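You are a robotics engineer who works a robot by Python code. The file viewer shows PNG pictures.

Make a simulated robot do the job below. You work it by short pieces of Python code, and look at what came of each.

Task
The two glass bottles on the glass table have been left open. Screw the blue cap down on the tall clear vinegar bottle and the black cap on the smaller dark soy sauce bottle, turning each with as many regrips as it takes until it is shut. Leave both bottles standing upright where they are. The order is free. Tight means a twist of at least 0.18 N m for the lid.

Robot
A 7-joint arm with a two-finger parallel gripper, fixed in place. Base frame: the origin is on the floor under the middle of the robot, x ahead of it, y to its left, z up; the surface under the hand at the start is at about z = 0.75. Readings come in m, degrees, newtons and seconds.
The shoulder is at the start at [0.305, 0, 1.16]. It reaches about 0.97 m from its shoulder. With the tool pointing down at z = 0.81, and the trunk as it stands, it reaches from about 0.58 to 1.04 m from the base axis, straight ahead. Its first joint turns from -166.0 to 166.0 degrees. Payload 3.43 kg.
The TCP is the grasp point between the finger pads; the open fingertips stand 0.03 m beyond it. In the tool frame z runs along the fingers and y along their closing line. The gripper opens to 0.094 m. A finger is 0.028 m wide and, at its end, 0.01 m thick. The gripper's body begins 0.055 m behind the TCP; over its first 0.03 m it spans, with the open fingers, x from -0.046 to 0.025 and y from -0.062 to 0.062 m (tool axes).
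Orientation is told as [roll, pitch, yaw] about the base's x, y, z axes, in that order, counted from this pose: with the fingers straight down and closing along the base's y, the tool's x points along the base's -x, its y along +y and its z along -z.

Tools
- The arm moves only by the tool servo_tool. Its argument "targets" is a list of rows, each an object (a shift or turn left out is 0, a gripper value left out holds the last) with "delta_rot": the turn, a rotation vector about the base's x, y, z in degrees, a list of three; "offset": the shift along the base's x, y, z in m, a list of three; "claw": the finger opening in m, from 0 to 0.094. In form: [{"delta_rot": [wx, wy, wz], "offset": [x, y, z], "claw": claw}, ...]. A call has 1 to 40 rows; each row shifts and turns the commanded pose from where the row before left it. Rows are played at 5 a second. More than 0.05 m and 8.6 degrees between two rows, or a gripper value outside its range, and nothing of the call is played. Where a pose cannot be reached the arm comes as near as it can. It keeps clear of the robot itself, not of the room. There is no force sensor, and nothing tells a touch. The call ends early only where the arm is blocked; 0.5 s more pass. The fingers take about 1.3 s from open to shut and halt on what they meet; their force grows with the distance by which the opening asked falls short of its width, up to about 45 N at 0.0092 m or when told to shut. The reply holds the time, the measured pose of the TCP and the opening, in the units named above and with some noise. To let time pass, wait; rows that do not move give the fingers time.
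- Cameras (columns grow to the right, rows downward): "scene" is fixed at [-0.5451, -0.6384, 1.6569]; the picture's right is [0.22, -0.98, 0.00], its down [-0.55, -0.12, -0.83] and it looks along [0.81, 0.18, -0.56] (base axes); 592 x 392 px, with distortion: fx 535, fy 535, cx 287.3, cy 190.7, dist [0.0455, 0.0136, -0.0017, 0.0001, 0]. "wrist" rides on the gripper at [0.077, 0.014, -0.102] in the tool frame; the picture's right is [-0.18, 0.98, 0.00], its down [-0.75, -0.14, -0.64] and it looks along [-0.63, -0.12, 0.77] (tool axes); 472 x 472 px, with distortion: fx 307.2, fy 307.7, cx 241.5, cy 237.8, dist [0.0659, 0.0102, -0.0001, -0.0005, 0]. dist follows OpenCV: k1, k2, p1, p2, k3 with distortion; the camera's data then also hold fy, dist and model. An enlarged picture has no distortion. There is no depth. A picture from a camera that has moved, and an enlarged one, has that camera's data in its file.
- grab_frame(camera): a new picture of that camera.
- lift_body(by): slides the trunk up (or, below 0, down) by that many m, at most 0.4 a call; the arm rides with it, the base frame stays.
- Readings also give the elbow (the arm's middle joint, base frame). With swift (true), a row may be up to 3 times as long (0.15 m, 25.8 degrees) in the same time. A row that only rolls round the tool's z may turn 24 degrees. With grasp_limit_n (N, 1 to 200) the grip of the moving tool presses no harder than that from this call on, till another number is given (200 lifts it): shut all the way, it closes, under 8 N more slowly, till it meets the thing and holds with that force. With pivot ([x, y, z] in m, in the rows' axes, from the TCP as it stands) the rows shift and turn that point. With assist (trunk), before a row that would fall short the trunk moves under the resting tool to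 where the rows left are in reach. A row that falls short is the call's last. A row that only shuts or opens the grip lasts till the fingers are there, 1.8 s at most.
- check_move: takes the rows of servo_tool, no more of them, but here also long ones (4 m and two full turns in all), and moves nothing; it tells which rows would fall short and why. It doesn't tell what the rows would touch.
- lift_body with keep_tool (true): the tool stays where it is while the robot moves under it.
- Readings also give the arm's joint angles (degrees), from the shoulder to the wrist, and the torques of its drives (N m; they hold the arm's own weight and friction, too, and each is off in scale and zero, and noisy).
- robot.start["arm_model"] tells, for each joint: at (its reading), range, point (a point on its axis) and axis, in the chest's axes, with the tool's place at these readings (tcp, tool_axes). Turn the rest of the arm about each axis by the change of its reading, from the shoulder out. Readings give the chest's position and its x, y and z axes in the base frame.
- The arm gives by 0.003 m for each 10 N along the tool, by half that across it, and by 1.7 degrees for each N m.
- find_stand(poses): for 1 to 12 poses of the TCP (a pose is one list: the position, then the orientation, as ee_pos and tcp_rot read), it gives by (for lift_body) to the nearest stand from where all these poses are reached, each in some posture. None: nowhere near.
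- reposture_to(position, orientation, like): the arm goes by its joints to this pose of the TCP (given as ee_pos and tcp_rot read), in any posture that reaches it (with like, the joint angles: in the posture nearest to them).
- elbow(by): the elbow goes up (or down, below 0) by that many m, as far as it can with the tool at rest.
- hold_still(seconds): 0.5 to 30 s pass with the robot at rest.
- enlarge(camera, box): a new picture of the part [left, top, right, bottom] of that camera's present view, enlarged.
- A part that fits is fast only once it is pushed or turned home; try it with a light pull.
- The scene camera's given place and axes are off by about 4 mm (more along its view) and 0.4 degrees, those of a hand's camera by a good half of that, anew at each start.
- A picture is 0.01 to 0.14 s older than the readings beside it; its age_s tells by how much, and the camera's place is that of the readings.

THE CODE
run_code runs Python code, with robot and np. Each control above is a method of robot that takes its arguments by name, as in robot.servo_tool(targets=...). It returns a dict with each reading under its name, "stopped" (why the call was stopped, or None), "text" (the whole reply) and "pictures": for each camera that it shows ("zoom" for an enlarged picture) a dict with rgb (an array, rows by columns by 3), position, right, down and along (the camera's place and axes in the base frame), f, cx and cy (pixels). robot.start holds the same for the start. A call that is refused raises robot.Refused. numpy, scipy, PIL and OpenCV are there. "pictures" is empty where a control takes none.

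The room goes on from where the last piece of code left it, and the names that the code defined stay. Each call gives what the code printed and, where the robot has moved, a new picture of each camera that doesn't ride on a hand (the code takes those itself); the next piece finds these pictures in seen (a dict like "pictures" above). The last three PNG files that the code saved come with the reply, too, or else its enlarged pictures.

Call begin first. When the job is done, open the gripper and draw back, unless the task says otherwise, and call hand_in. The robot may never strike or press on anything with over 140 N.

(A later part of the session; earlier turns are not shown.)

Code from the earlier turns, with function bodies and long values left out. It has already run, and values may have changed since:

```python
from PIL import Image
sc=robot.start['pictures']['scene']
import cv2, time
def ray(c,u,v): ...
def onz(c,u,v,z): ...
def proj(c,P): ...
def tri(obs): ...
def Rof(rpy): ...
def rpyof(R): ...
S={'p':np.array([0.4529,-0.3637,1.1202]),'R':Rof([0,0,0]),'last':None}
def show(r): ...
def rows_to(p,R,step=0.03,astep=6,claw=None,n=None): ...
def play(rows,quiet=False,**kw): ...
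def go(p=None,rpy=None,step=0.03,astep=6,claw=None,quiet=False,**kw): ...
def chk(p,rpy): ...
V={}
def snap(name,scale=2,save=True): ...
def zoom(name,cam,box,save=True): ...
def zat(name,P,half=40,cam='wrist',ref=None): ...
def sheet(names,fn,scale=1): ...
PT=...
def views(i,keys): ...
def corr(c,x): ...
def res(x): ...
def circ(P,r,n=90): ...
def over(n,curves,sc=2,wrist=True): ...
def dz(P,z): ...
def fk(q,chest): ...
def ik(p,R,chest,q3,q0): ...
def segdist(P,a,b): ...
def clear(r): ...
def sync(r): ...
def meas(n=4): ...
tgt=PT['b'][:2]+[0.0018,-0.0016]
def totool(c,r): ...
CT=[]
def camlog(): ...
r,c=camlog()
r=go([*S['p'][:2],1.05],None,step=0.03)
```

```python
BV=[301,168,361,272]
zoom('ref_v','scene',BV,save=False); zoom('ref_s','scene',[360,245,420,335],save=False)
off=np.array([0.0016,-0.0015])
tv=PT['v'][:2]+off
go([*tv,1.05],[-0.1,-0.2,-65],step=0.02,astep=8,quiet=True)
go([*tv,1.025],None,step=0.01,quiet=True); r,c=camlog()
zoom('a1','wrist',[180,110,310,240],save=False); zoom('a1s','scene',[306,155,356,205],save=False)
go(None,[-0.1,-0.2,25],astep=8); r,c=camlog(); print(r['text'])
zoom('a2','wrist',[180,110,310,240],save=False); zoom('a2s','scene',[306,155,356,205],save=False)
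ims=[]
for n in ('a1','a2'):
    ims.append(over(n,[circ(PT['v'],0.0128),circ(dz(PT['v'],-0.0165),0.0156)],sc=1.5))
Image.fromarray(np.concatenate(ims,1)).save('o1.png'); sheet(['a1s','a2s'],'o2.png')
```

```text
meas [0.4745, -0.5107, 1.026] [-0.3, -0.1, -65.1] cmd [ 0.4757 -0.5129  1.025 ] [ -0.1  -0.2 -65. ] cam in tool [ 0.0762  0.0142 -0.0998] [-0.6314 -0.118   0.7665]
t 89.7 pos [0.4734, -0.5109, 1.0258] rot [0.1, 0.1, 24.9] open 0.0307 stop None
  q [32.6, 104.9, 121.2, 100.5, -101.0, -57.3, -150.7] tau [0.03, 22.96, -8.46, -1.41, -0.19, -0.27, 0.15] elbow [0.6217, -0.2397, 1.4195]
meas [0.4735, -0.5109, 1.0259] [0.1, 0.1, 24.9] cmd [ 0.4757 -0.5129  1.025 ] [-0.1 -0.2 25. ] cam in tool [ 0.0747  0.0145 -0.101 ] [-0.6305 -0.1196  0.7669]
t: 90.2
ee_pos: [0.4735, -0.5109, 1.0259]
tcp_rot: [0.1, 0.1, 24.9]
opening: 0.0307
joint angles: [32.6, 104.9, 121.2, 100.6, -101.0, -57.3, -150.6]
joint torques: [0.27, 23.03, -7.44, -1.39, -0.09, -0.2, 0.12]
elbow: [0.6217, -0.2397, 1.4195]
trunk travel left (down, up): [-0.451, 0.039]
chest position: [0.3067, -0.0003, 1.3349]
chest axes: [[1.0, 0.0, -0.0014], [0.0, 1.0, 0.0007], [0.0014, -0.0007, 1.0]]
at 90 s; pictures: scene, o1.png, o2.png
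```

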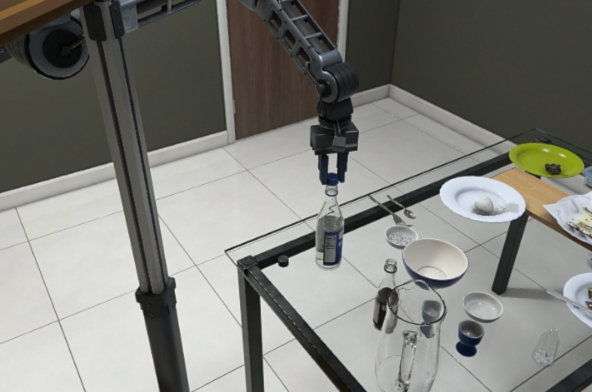

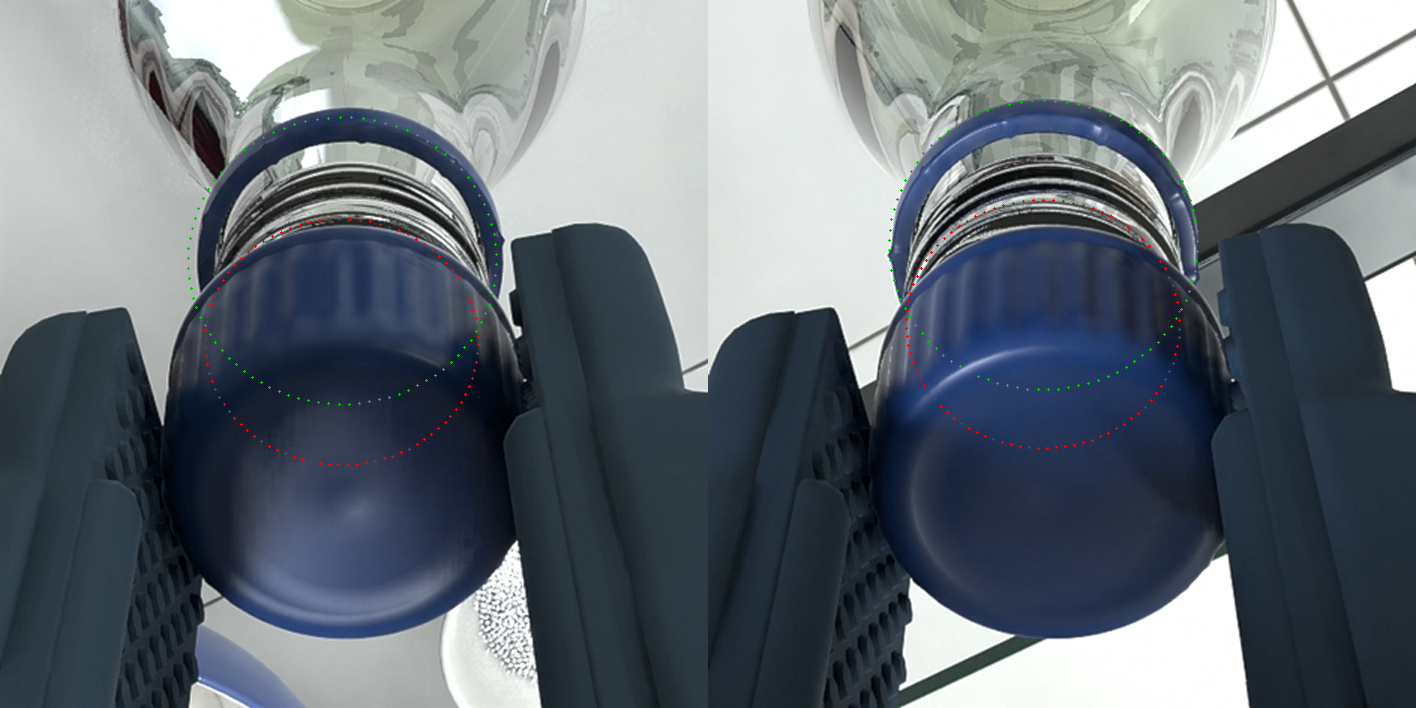

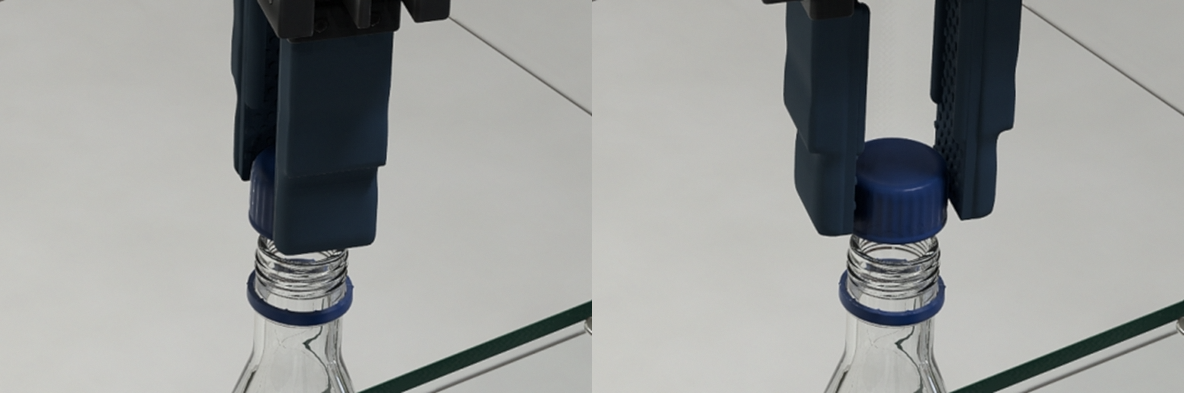

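```python
def ringtop(c,blue=True):
    im=c['rgb'].astype(float)
    col=im[:,215:245].mean(1)
    m=(col[:,2]-col[:,0])>25
    idx=np.where(m)[0]
    return idx[0] if len(idx) else None
def Jz(r):
    P,_,pts,axs=fk(r['joint angles'],np.array(r['chest position']))
    return np.cross(axs,P-pts)
print(Jz(S['last']).round(3))
play([{'claw':0.0}],grasp_limit_n=200)
tv=tv+[0.0007,-0.0005]
names=[]
for z in (1.019,1.016,1.014,1.012,1.010,1.008,1.006):
    go([*tv,z],None,step=0.002,quiet=True); p,Rm,tau,rs=meas(4)
    n='d%d'%round(z*1000); c=zoom(n,'wrist',[180,110,310,240],save=False); zoom(n+'s','scene',[306,160,356,210],save=False); names.append(n)
    print(z,p,rpyof(Rm).round(1),tau.round(2),rs[-1]['opening'],ringtop(c))
    if z<1.015 and tau[1]<base[1]-3.5: break
    if z>=1.016: base=tau
sheet(names[-3:],'o1.png'); 
Image.fromarray(np.concatenate([V[n+'s']['rgb'][:,170:420] for n in names],1)).save('o2.png')
```

```text
[[-0.511 -0.167 -0.001]
 [ 0.258 -0.165  0.416]
 [ 0.292  0.293 -0.328]
 [-0.347  0.303 -0.079]
 [ 0.14  -0.101  0.   ]
 [-0.12  -0.166  0.   ]
 [-0.    -0.    -0.   ]]
t 90.9 pos [0.4736, -0.5106, 1.0244] rot [0.0, -0.4, 24.9] open 0.0301 stop None
  q [32.9, 104.9, 121.4, 100.5, -100.8, -57.5, -150.9] tau [0.67, 22.85, -7.63, -1.91, -0.08, -0.24, 0.12] elbow [0.6203, -0.242, 1.4205]
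1.019 [ 0.4752 -0.5116  1.0202] [ 0.  -0.4 24.8] [ 0.4  22.9  -7.63 -1.41 -0.1  -0.27  0.06] 0.0301 78
1.016 [ 0.4746 -0.5115  1.0177] [ 0.  -0.4 24.8] [ 0.35 22.38 -7.48 -1.39 -0.14 -0.23  0.04] 0.0301 85
1.014 [ 0.4745 -0.5117  1.0176] [-0.1 -0.2 24.9] [ 0.64 20.19 -5.56 -1.14 -0.13 -0.1   0.02] 0.0301 86
1.012 [ 0.474  -0.5119  1.0115] [ 0.  -0.4 24.9] [ 0.31 22.83 -7.3  -1.44 -0.09 -0.26  0.02] 0.0301 103
1.01 [ 0.4761 -0.5113  1.011 ] [-0.1 -0.3 24.9] [ 0.18 22.85 -7.08 -0.92 -0.08 -0.38  0.04] 0.0301 107
1.008 [ 0.4749 -0.5116  1.0085] [-0.1 -0.3 24.9] [-0.2  22.79 -6.82 -1.56 -0.06 -0.44  0.04] 0.0301 112
1.006 [ 0.4746 -0.5122  1.0064] [ 0.1 -0.5 24.9] [ 0.48 24.01 -8.02 -1.5  -0.11 -0.12  0.02] 0.0301 128
at 110 s; pictures: scene, o1.png, o2.png
```

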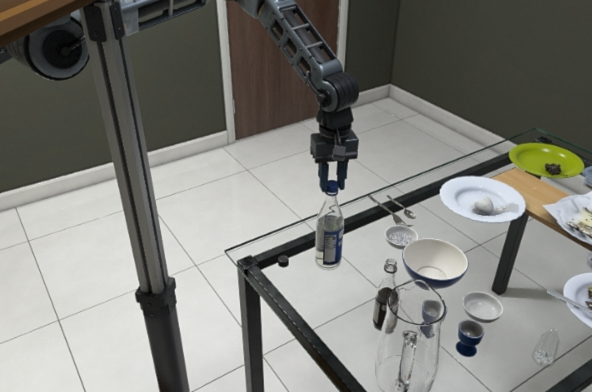

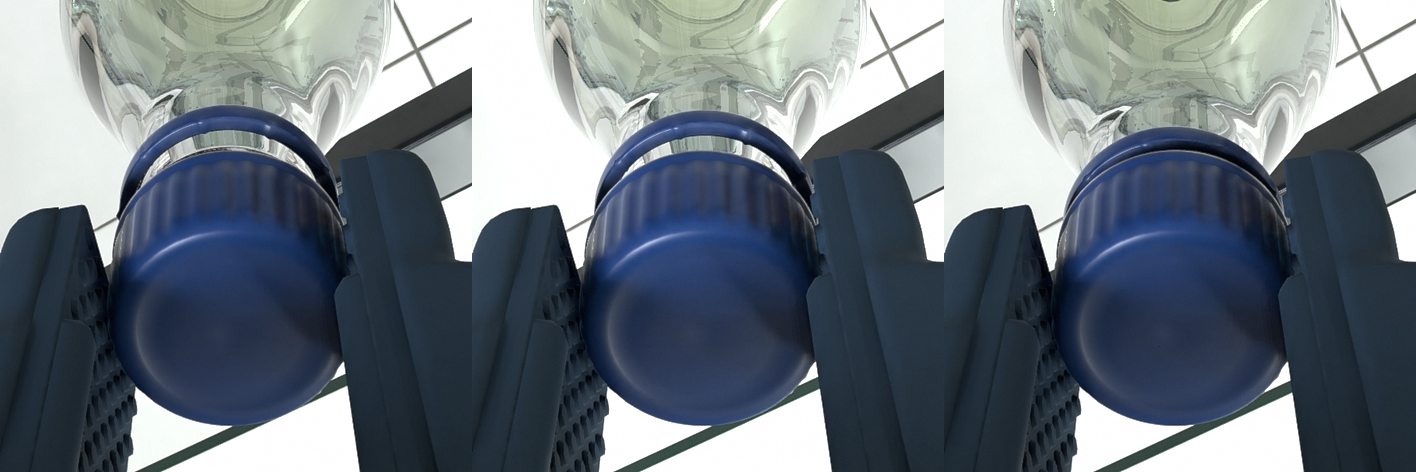

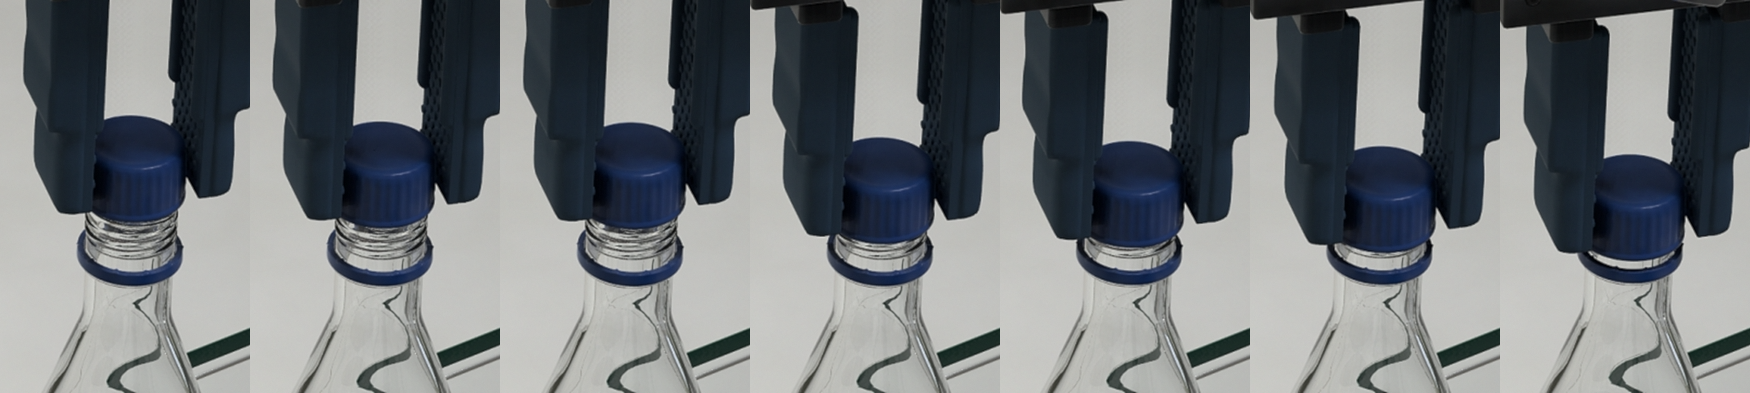

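```python
names=[]
def Fz(tau,base,r):
    J=Jz(r)[:4]; w=np.array([1/.3,1/.4,1/.4,1/.5])
    return -np.linalg.lstsq(J*w[:,None],(tau-base)[:4]*w,rcond=None)[0]
base=np.array([0.35,22.8,-7.4,-1.4,-0.1,-0.26,0.04])
for z in (1.0045,1.003,1.0015,1.000):
    go([*tv,z],None,step=0.002,quiet=True); p,Rm,tau,rs=meas(4)
    n='d%d'%round(z*10000); c=zoom(n,'wrist',[180,110,310,240],save=False); zoom(n+'s','scene',[306,160,356,210],save=False); names.append(n)
    F=Fz(tau,base,rs[-1])
    print(z,p,rpyof(Rm).round(1),tau.round(2),rs[-1]['opening'],ringtop(c),F.round(1))
    if F[2]>8: break
sheet(names[-3:],'o1.png'); 
Image.fromarray(np.concatenate([V[n+'s']['rgb'][:,170:420] for n in names],1)).save('o2.png')
```

```text
1.0045 [ 0.4745 -0.512   1.0064] [-0.  -0.5 24.8] [ 0.81 22.01 -6.92 -0.86 -0.15 -0.02  0.03] 0.0301 128 [ 0.9 -0.4  1.4]
1.003 [ 0.4745 -0.512   1.0064] [ 0.  -0.5 24.9] [ 1.07 19.9  -5.75 -0.56 -0.19  0.08  0.02] 0.0301 128 [1.3 0.2 6.2]
1.0015 [ 0.4746 -0.512   1.0064] [ 0.  -0.5 24.9] [ 1.16 19.24 -5.13 -0.86 -0.12  0.18  0.01] 0.0301 128 [0.9 1.4 8.7]
at 117 s; pictures: scene, o1.png, o2.png
```

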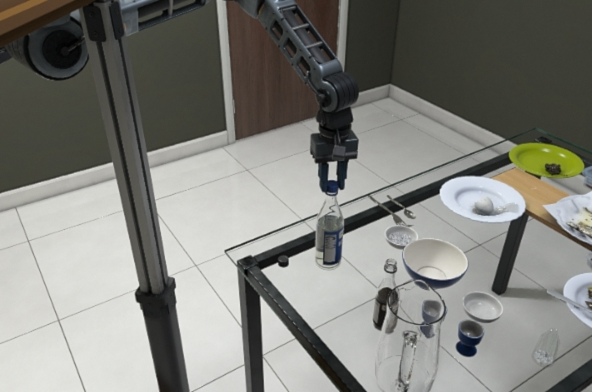

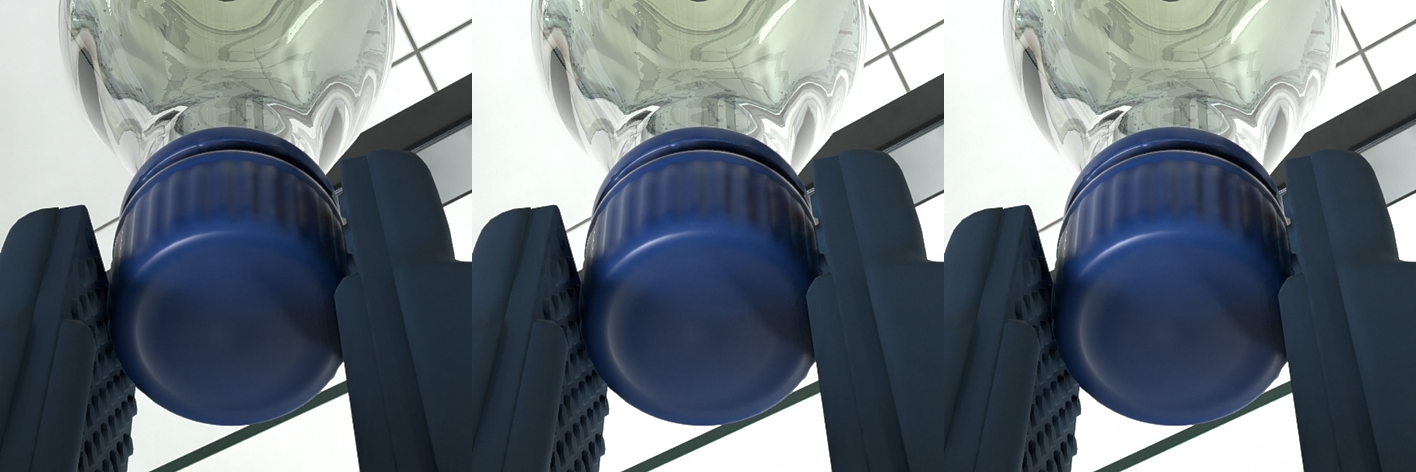

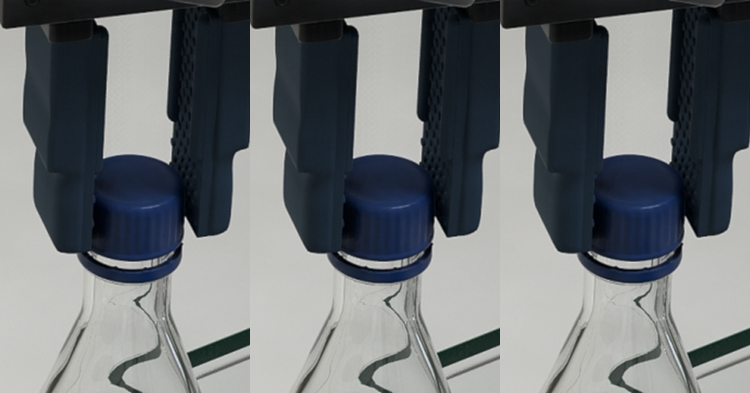

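```python
def unwrap(c,ctr,rad,z0,z1):
    az=np.degrees(np.arctan2(c['position'][1]-ctr[1],c['position'][0]-ctr[0]))
    A=np.radians(az+np.arange(-70,70.1,0.5)); Z=np.linspace(z1,z0,60)
    P=np.array([[ctr[0]+rad*np.cos(a),ctr[1]+rad*np.sin(a),z] for z in Z for a in A])
    uv=proj(c,P).reshape(len(Z),len(A),2).astype(np.float32)
    return cv2.remap(c['rgb'],uv[...,0],uv[...,1],cv2.INTER_LINEAR)
def turnof(a,b):
    a=a.astype(float);b=b.astype(float);best=[]
    for s in range(-140,141):
        x=a[:,max(0,-s):a.shape[1]-max(0,s)]; y=b[:,max(0,s):b.shape[1]-max(0,-s)]
        x=x-x.mean();y=y-y.mean(); best.append((x*y).sum()/np.sqrt((x*x).sum()*(y*y).sum()))
    k=int(np.argmax(best)); return (k-140)*0.5,round(best[k],2)
cv_=onz(sc,331.5,185.7,0.9814)[:2]; print(cv_)
UW={'v':lambda c:unwrap(c,cv_,0.033,0.765,0.85)}
BX={'v':BV,'s':[360,245,420,335]}
BN={'v':[306,160,356,210],'s':[365,238,415,288]}
def state(k,tag,n=4):
    p,Rm,tau,rs=meas(n)
    c=zoom(tag+'b','scene',BX[k],save=False); zoom(tag+'s','scene',BN[k],save=False); cw=zoom(tag,'wrist',[180,110,310,240],save=False)
    t=turnof(UW[k](V['ref_'+k]),UW[k](c)); F=Fz(tau,base,rs[-1])
    print(tag,'cmdz %.4f'%S['p'][2],p,rpyof(Rm).round(1),'q7',rs[-1]['joint angles'][6],'tau',tau.round(2),'F',F.round(0),'op',rs[-1]['opening'],'bottle',t)
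    return tau,t,F,p
def twist(deg,down=0,per=6,**kw):
    n=int(np.ceil(abs(deg)/per))
    return play([{'delta_rot':[0,0,-deg/n],'offset':[0,0,-down/n]} for _ in range(n)],quiet=True,**kw)
names=[]
state('v','t0')
for j in range(1,5):
    twist(30,0.0003); tau,t,F,p=state('v','t%d'%j); names.append('t%d'%j)
    if abs(t[0])>5: break
sheet(names,'o1.png'); Image.fromarray(np.concatenate([V[n+'s']['rgb'][:,170:420] for n in names]+[V[n]['rgb'][:,200:400] for n in ('ref_v',names[-1]+'b')],1)).save('o2.png')
```

```text
[ 0.4761 -0.5145]
t0 cmdz 1.0015 [ 0.4746 -0.512   1.0064] [ 0.  -0.5 24.8] q7 -151.0 tau [ 1.16 19.08 -4.97 -0.47 -0.14  0.15  0.01] F [1. 0. 8.] op 0.0301 bottle (-1.0, np.float64(0.91))
t1 cmdz 1.0012 [ 0.4746 -0.5122  1.006 ] [ 0.2 -0.3 -4.8] q7 -121.8 tau [ 1.37 18.1  -5.12 -0.38 -0.14  0.26  0.1 ] F [ 2.  1. 10.] op 0.0301 bottle (-1.0, np.float64(0.91))
t2 cmdz 1.0009 [ 0.4757 -0.5118  1.0047] [  0.1  -0.4 -35. ] q7 -92.0 tau [ 1.3  18.29 -5.03 -0.27 -0.03  0.24  0.02] F [2. 0. 9.] op 0.0301 bottle (-1.0, np.float64(0.91))
t3 cmdz 1.0006 [ 0.4758 -0.5118  1.0043] [  0.1  -0.  -65.1] q7 -61.8 tau [ 1.37 17.93 -5.08 -0.27 -0.1   0.29  0.08] F [ 2.  1. 10.] op 0.0301 bottle (-1.0, np.float64(0.91))
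t4 cmdz 1.0003 [ 0.4743 -0.5113  1.0044] [  0.3  -0.2 -94.9] q7 -32.1 tau [ 0.95 18.64 -4.96 -0.04 -0.06  0.15  0.08] F [ 2. -1.  8.] op 0.0301 bottle (-0.5, np.float64(0.91))
at 133 s; pictures: scene, o1.png, o2.png
```

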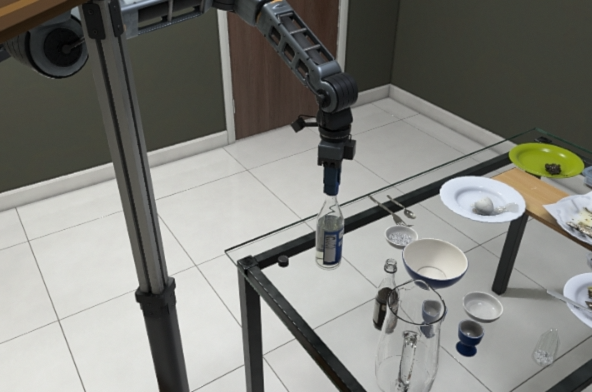

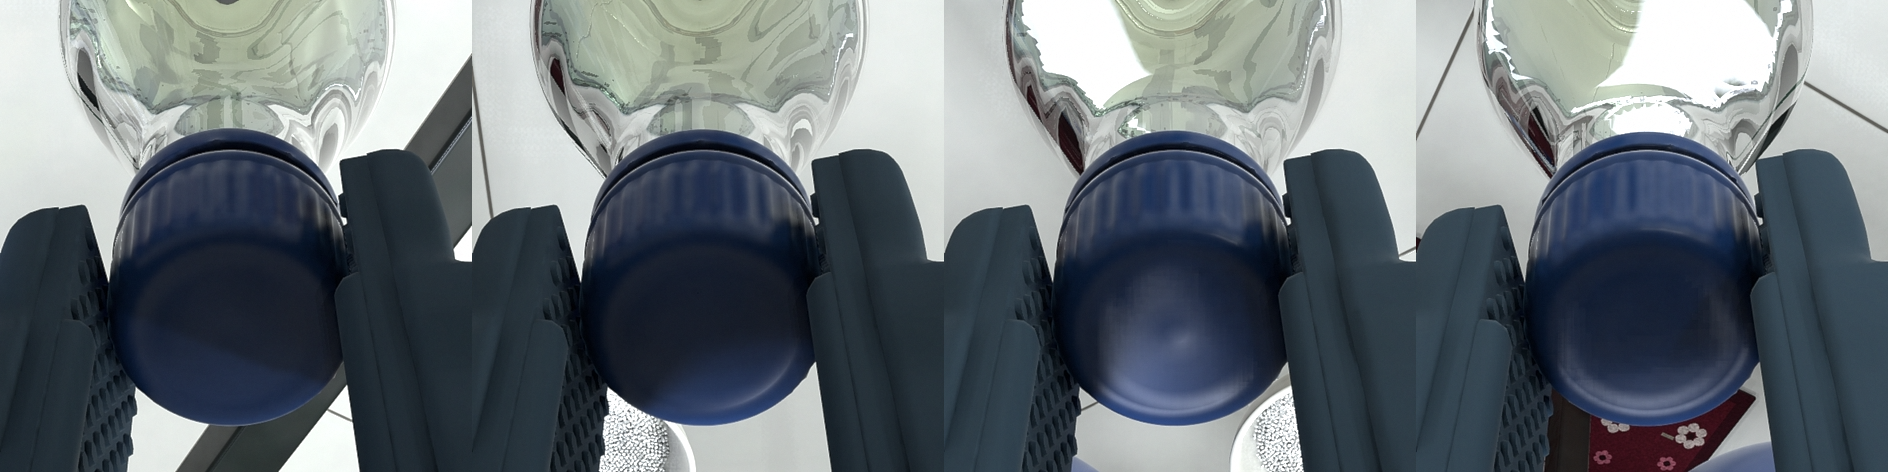

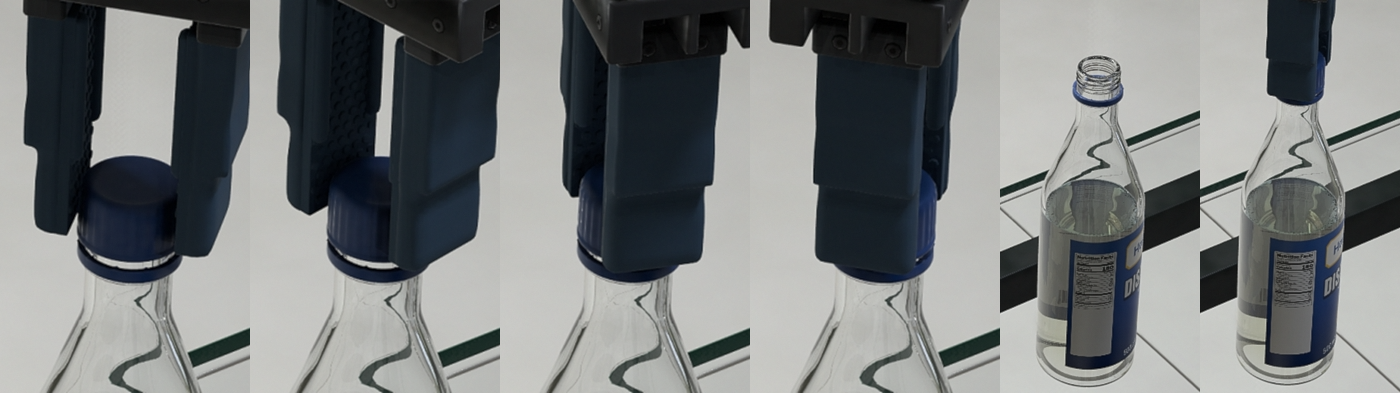

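```python
names=[]
for j in range(5,12):
    twist(28,0.0003); tau,t,F,p=state('v','t%d'%j); names.append('t%d'%j)
    if abs(t[0])>4 or S['last']['joint angles'][6]>140: break
sheet(names[-4:],'o1.png'); Image.fromarray(np.concatenate([V[n+'s']['rgb'][:,170:420] for n in names[-5:]]+[V[n]['rgb'][:,200:400] for n in ('ref_v',names[-1]+'b')],1)).save('o2.png')
```

```text
t5 cmdz 1.0000 [ 0.4742 -0.5116  1.0041] [   0.    -0.1 -122.7] q7 -4.3 tau [ 1.33 18.17 -5.06  0.2  -0.14  0.2   0.05] F [ 3. -1.  8.] op 0.0301 bottle (-0.5, np.float64(0.91))
t6 cmdz 0.9997 [ 0.4765 -0.5131  1.0039] [   0.    -0.2 -151. ] q7 24.1 tau [ 0.96 17.43 -4.3   0.11  0.06  0.22  0.11] F [ 2. -1. 10.] op 0.0301 bottle (-1.0, np.float64(0.91))
t7 cmdz 0.9994 [ 0.4764 -0.5129  1.0036] [   0.2   -0.1 -178.6] q7 51.6 tau [ 1.18 17.57 -4.05  0.85 -0.3   0.03  0.07] F [ 3. -4.  9.] op 0.0301 bottle (-1.0, np.float64(0.91))
t8 cmdz 0.9991 [ 0.4756 -0.5124  1.0017] [  0.   -0.2 153.3] q7 79.8 tau [ 1.22 17.33 -4.41  0.32 -0.14  0.32  0.07] F [ 3. -2. 10.] op 0.0301 bottle (-1.0, np.float64(0.92))
t9 cmdz 0.9988 [ 0.4747 -0.5126  1.0036] [  0.2  -0.1 125.4] q7 107.6 tau [ 0.29 17.4  -3.63  0.4   0.04 -0.16  0.18] F [ 2. -4.  9.] op 0.0301 bottle (-7.5, np.float64(0.9))
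at 150 s; pictures: scene, o1.png, o2.png
```

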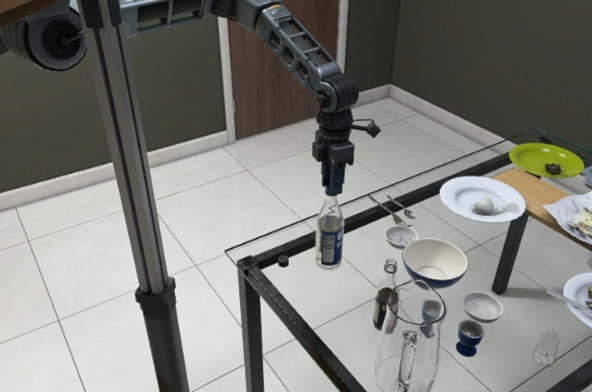

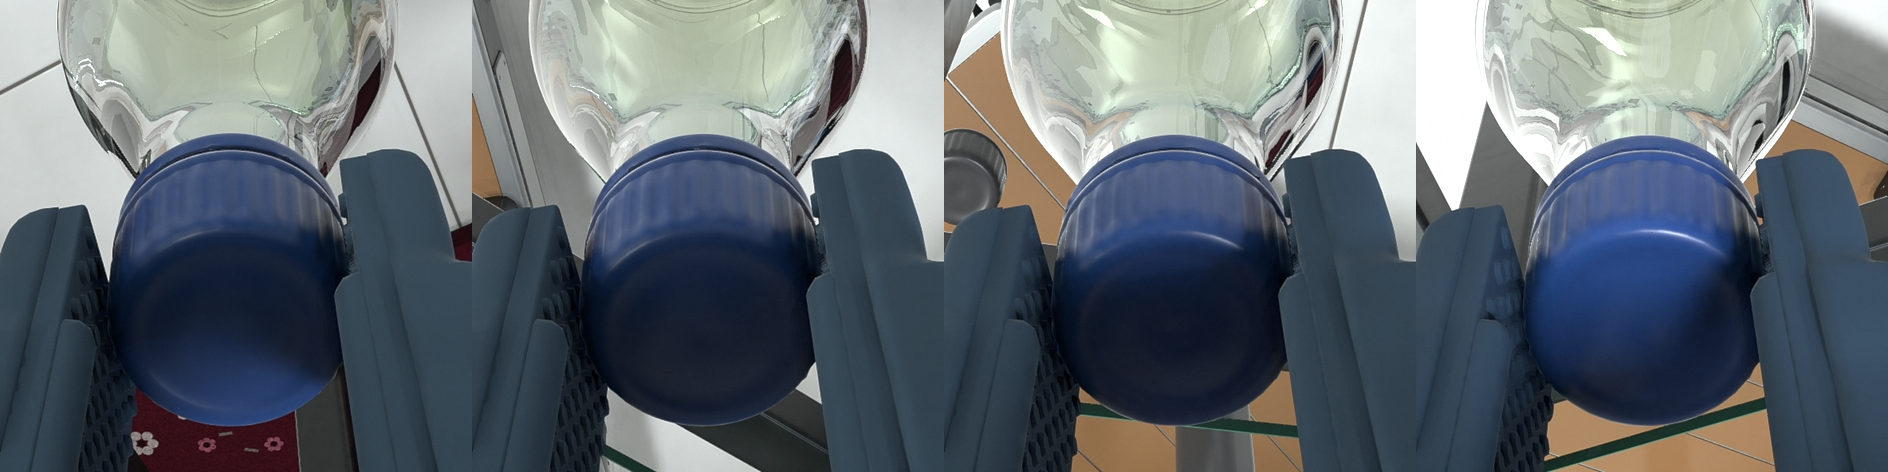

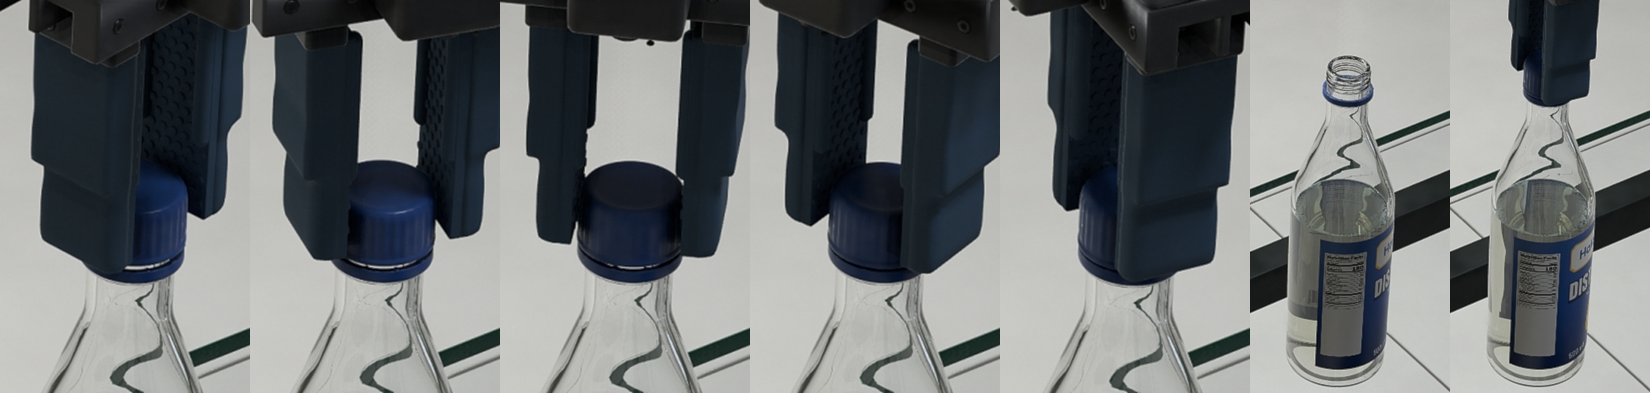

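```python
state('v','u0',10)
go(S['p']+[0,0,-0.004],None,step=0.001,quiet=True); state('v','u1',6)
go(S['p']+[0,0,-0.004],None,step=0.001,quiet=True); state('v','u2',6)
names=['u2']
for j in range(3,6):
    twist(4,0,per=2); tau,t,F,p=state('v','u%d'%j,10); names.append('u%d'%j)
    if abs(t[0])>12 or tau[6]>0.45: break
sheet(names[-4:],'o1.png'); Image.fromarray(np.concatenate([V[n+'s']['rgb'][:,170:420] for n in names[-5:]]+[V[n]['rgb'][:,200:400] for n in ('ref_v',names[-1]+'b')],1)).save('o2.png')
```

```text
u0 cmdz 0.9988 [ 0.4747 -0.5125  1.0036] [  0.2  -0.1 125.3] q7 107.6 tau [ 0.21 17.45 -3.52  0.51 -0.   -0.2   0.08] F [ 2. -5.  9.] op 0.0301 bottle (-7.5, np.float64(0.9))
u1 cmdz 0.9948 [ 0.4748 -0.5126  1.0036] [  0.2  -0.1 125.3] q7 107.8 tau [-0.09 14.26 -0.25 -0.12  0.15 -0.22  0.1 ] F [ 0. -3. 19.] op 0.0301 bottle (-7.5, np.float64(0.9))
u2 cmdz 0.9908 [ 0.4747 -0.5127  1.0035] [  0.2  -0.1 125.2] q7 107.8 tau [ 0.5  10.75  1.98  0.05  0.24  0.22  0.09] F [ 1. -2. 27.] op 0.0301 bottle (-7.5, np.float64(0.9))
u3 cmdz 0.9908 [ 0.4746 -0.5129  1.0035] [  0.   -0.1 121.4] q7 111.6 tau [ 0.6  10.83  1.95  0.2   0.36  0.09  0.21] F [ 2. -2. 27.] op 0.0301 bottle (-8.0, np.float64(0.89))
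u4 cmdz 0.9908 [ 0.475  -0.513   1.0034] [  0.   -0.1 117.3] q7 116.0 tau [ 0.62 10.84  1.95 -0.07  0.3   0.14  0.18] F [ 1. -1. 27.] op 0.0301 bottle (-8.5, np.float64(0.87))
u5 cmdz 0.9908 [ 0.4751 -0.513   1.0034] [  0.1  -0.1 113.3] q7 119.9 tau [ 0.46 10.95  2.13  0.08  0.32  0.02  0.18] F [ 1. -2. 27.] op 0.0301 bottle (-9.0, np.float64(0.85))
at 181 s; pictures: scene, o1.png, o2.png
```

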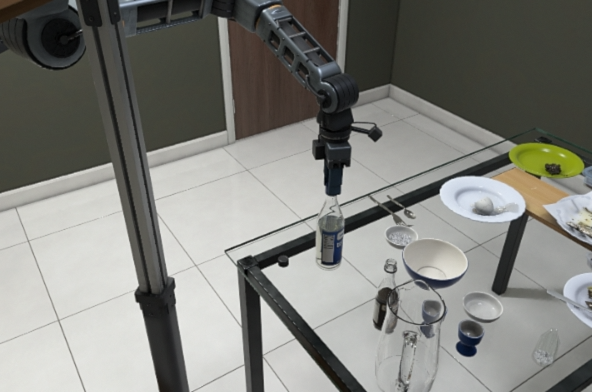

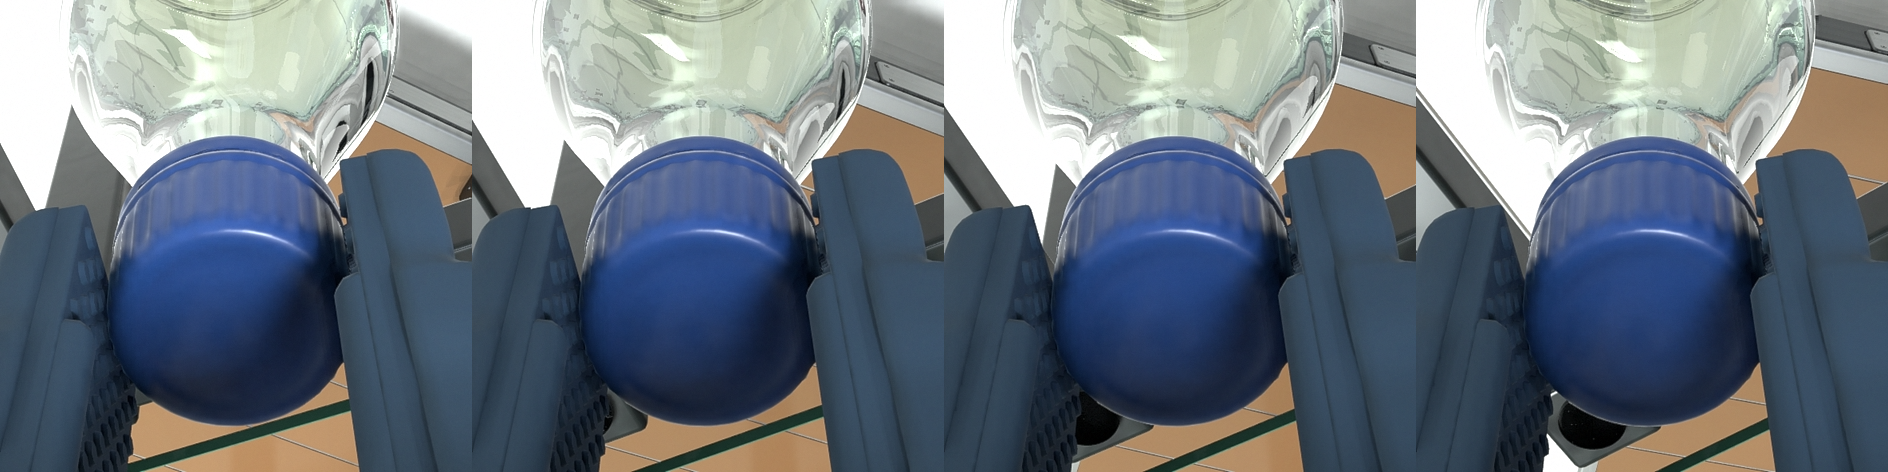

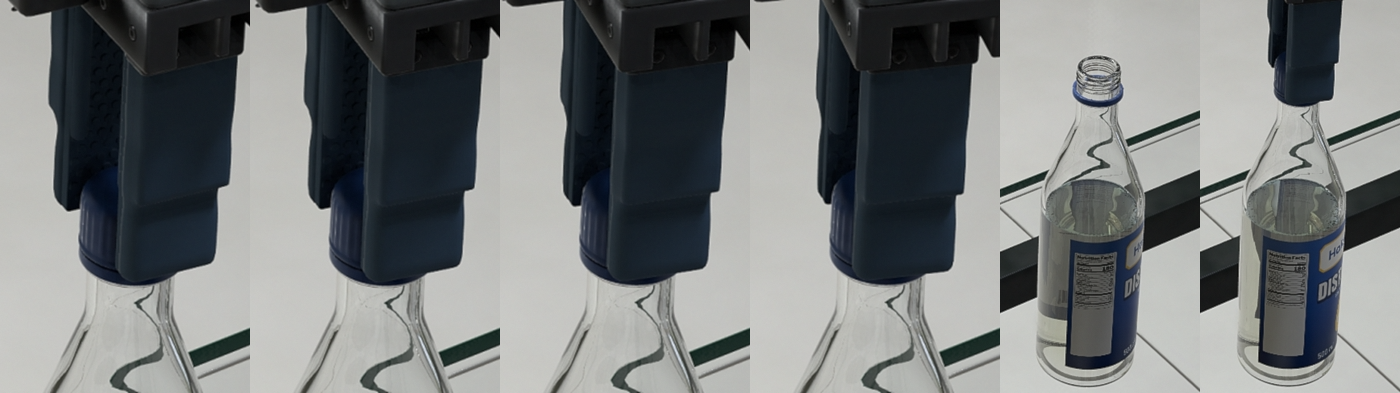

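```python
def step(k,tag,deg,per=2,n=4):
    r=twist(deg,0,per=per); t0=r['joint torques'][6]
    p,Rm,tau,rs=meas(n)
    c=zoom(tag+'b','scene',BX[k],save=False); zoom(tag+'s','scene',BN[k],save=False); cw=zoom(tag,'wrist',[180,110,310,240],save=False)
    t=turnof(UW[k](V['ref_'+k]),UW[k](c)); F=Fz(tau,base,rs[-1])
    ser=[t0]+[x['joint torques'][6] for x in rs]
    print(tag,p,'yaw cmd %.1f meas %.1f'%(rpyof(S['R'])[2],rpyof(Rm)[2]),'q7',rs[-1]['joint angles'][6],'tau7',ser,'F',F.round(0),'op',rs[-1]['opening'],'bottle',t)
    return ser,t
names=[];prev=-9
for j in range(6,12):
    ser,t=step('v','u%d'%j,5); names.append('u%d'%j)
    if t[0]<prev-3 or np.mean(ser[:2])>0.5: break
    prev=t[0]
sheet(names[-4:],'o1.png'); Image.fromarray(np.concatenate([UW['v'](V[n]) for n in ['ref_v','t9b','u5b']+[x+'b' for x in names]],0)).resize((843,180*(3+len(names))//2)).save('o2.png')
```

```text
u6 [ 0.4745 -0.5135  1.0022] yaw cmd 108.0 meas 108.4 q7 124.8 tau7 [0.36, 0.36, 0.26, 0.15, 0.17] F [ 1. -2. 26.] op 0.0301 bottle (-11.0, np.float64(0.8))
u7 [ 0.4756 -0.5137  1.0023] yaw cmd 103.0 meas 103.7 q7 129.4 tau7 [0.33, 0.34, 0.29, 0.26, 0.25] F [ 4. -4. 26.] op 0.0301 bottle (-13.0, np.float64(0.75))
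u8 [ 0.4743 -0.5129  1.0021] yaw cmd 98.0 meas 98.6 q7 134.5 tau7 [0.31, 0.3, 0.34, 0.2, 0.22] F [ 3. -4. 26.] op 0.0301 bottle (-15.0, np.float64(0.75))
u9 [ 0.4742 -0.5128  1.0021] yaw cmd 93.0 meas 93.6 q7 139.4 tau7 [0.3, 0.33, 0.31, 0.42, 0.43] F [ 2. -4. 26.] op 0.0301 bottle (-17.5, np.float64(0.74))
u10 [ 0.4742 -0.5123  1.002 ] yaw cmd 88.0 meas 88.7 q7 144.4 tau7 [0.33, 0.39, 0.32, 0.31, 0.2] F [ 1. -4. 24.] op 0.0301 bottle (-22.0, np.float64(0.73))
at 196 s; pictures: scene, o1.png, o2.png
```

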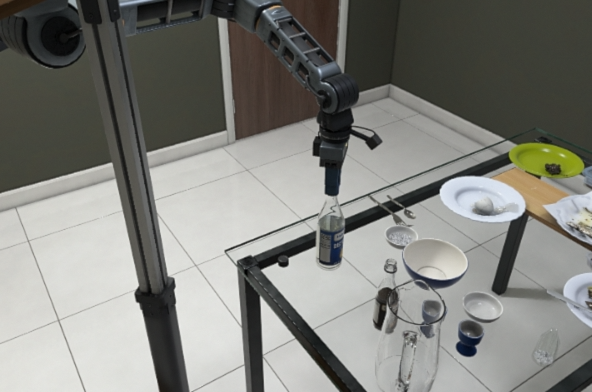

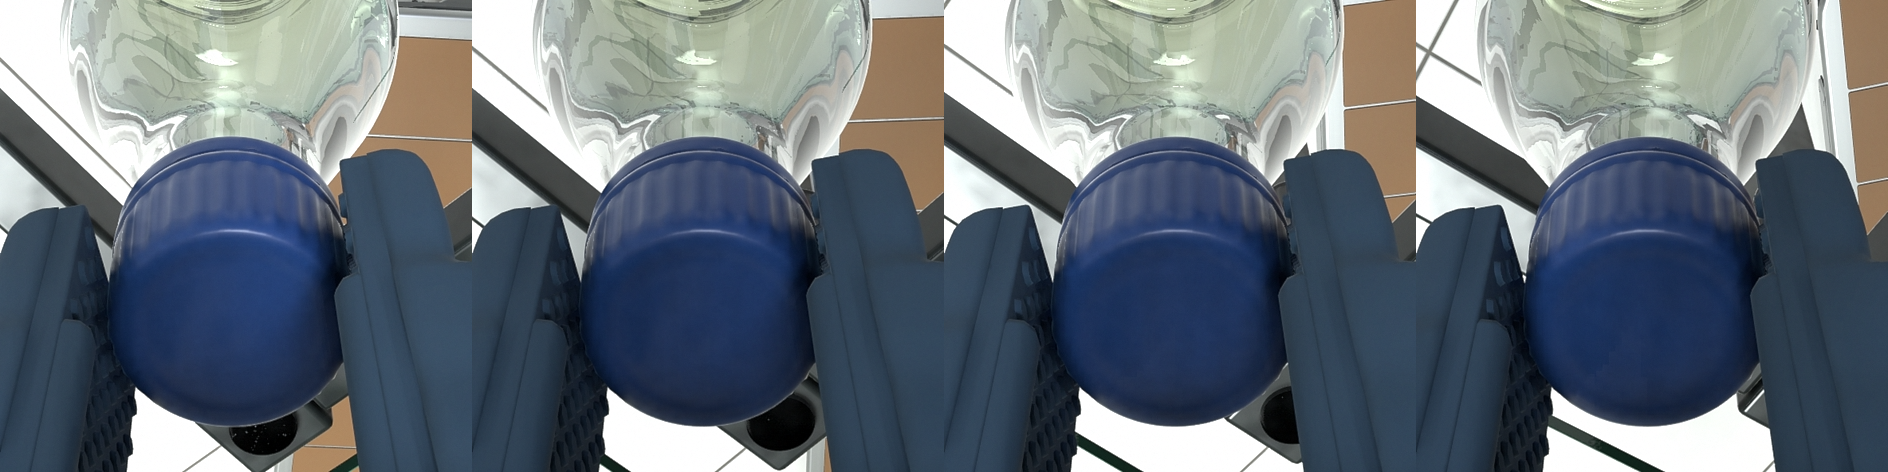

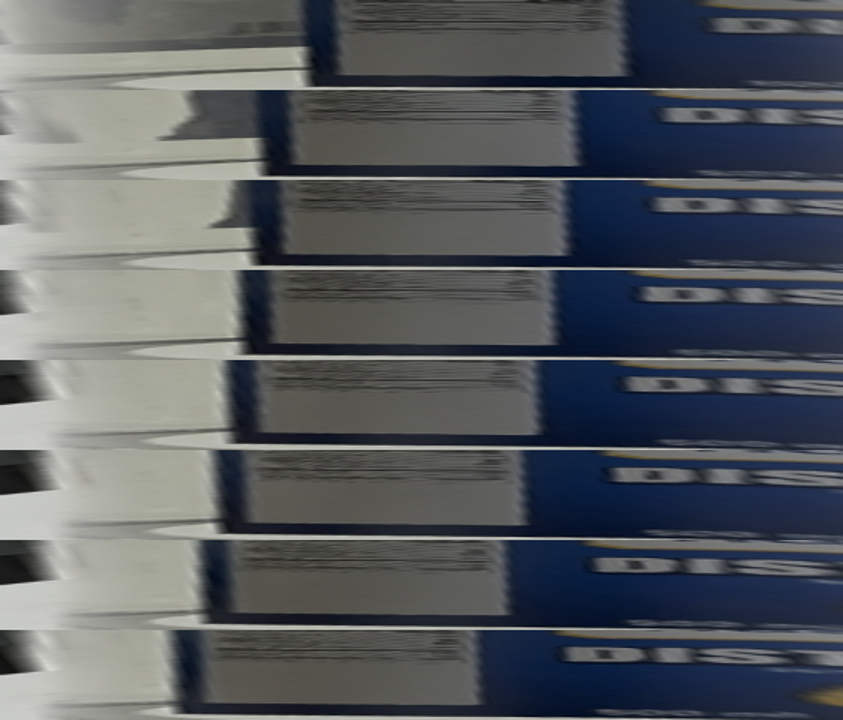

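```python
go(S['p']+[0,0,-0.006],None,step=0.0015,quiet=True); state('v','u11',2)
ser,t=step('v','u12',8,per=2,n=3)
sheet(['u11','u12'],'o1.png')
```

```text
u11 cmdz 0.9848 [ 0.4742 -0.5123  1.002 ] [-0.   0.1 88.5] q7 144.5 tau [ 0.5   6.2   6.53  0.33  0.16 -0.05  0.29] F [ 1. -3. 38.] op 0.0301 bottle (-22.0, np.float64(0.73))
u12 [ 0.4761 -0.5119  1.0025] yaw cmd 80.0 meas 80.7 q7 152.0 tau7 [0.41, 0.49, 0.4, 0.41] F [ 4. -4. 38.] op 0.0301 bottle (-27.0, np.float64(0.65))
at 200 s; pictures: scene, o1.png
```

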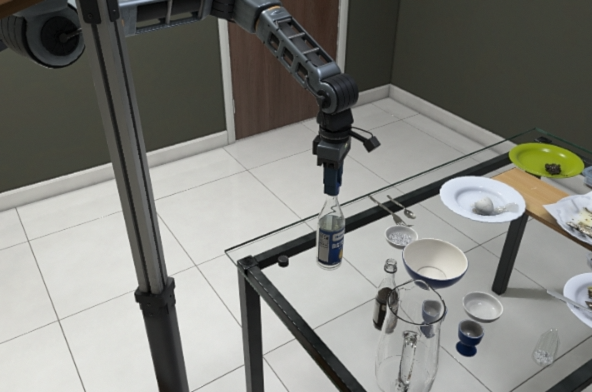

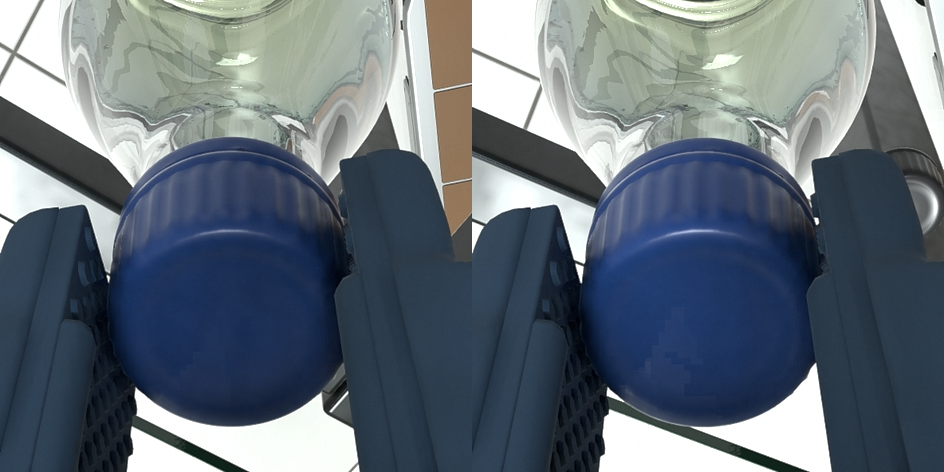

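```python
go([*S['p'][:2],1.001],None,step=0.002,quiet=True); state('v','x0',4)
go([*S['p'][:2],1.006],None,step=0.0015,quiet=True); state('v','x1',6)
twist(-25,0,per=2.5); state('v','x2',6)
sheet(['u12','x0','x1','x2'],'o1.png'); Image.fromarray(np.concatenate([V[n]['rgb'][:,200:400] for n in ('ref_v','x0b','x1b','x2b')],1)).resize((1600,786),Image.LANCZOS).save('o2.png')
```

```text
x0 cmdz 1.0010 [ 0.4753 -0.513   1.0026] [-0.6  0.2 80.2] q7 152.0 tau [ 0.92 18.32 -4.86  1.58 -0.86 -0.58  0.1 ] F [ 4. -6.  5.] op 0.0301 bottle (-28.5, np.float64(0.66))
x1 cmdz 1.0060 [ 0.4748 -0.512   1.0042] [-0.3  0.  80. ] q7 152.3 tau [ 0.41 23.77 -9.73  0.08 -0.32 -0.25  0.06] F [ 2. -4. -7.] op 0.0301 bottle (-38.0, np.float64(0.71))
x2 cmdz 1.0060 [ 0.4739 -0.511   1.0022] [ -0.7  -0.1 104.9] q7 127.6 tau [ 0.66 23.84 -9.93 -0.14 -0.39  0.1   0.02] F [ 2. -3. -7.] op 0.0305 bottle (-9.0, np.float64(0.83))
at 214 s; pictures: scene, o1.png, o2.png
```

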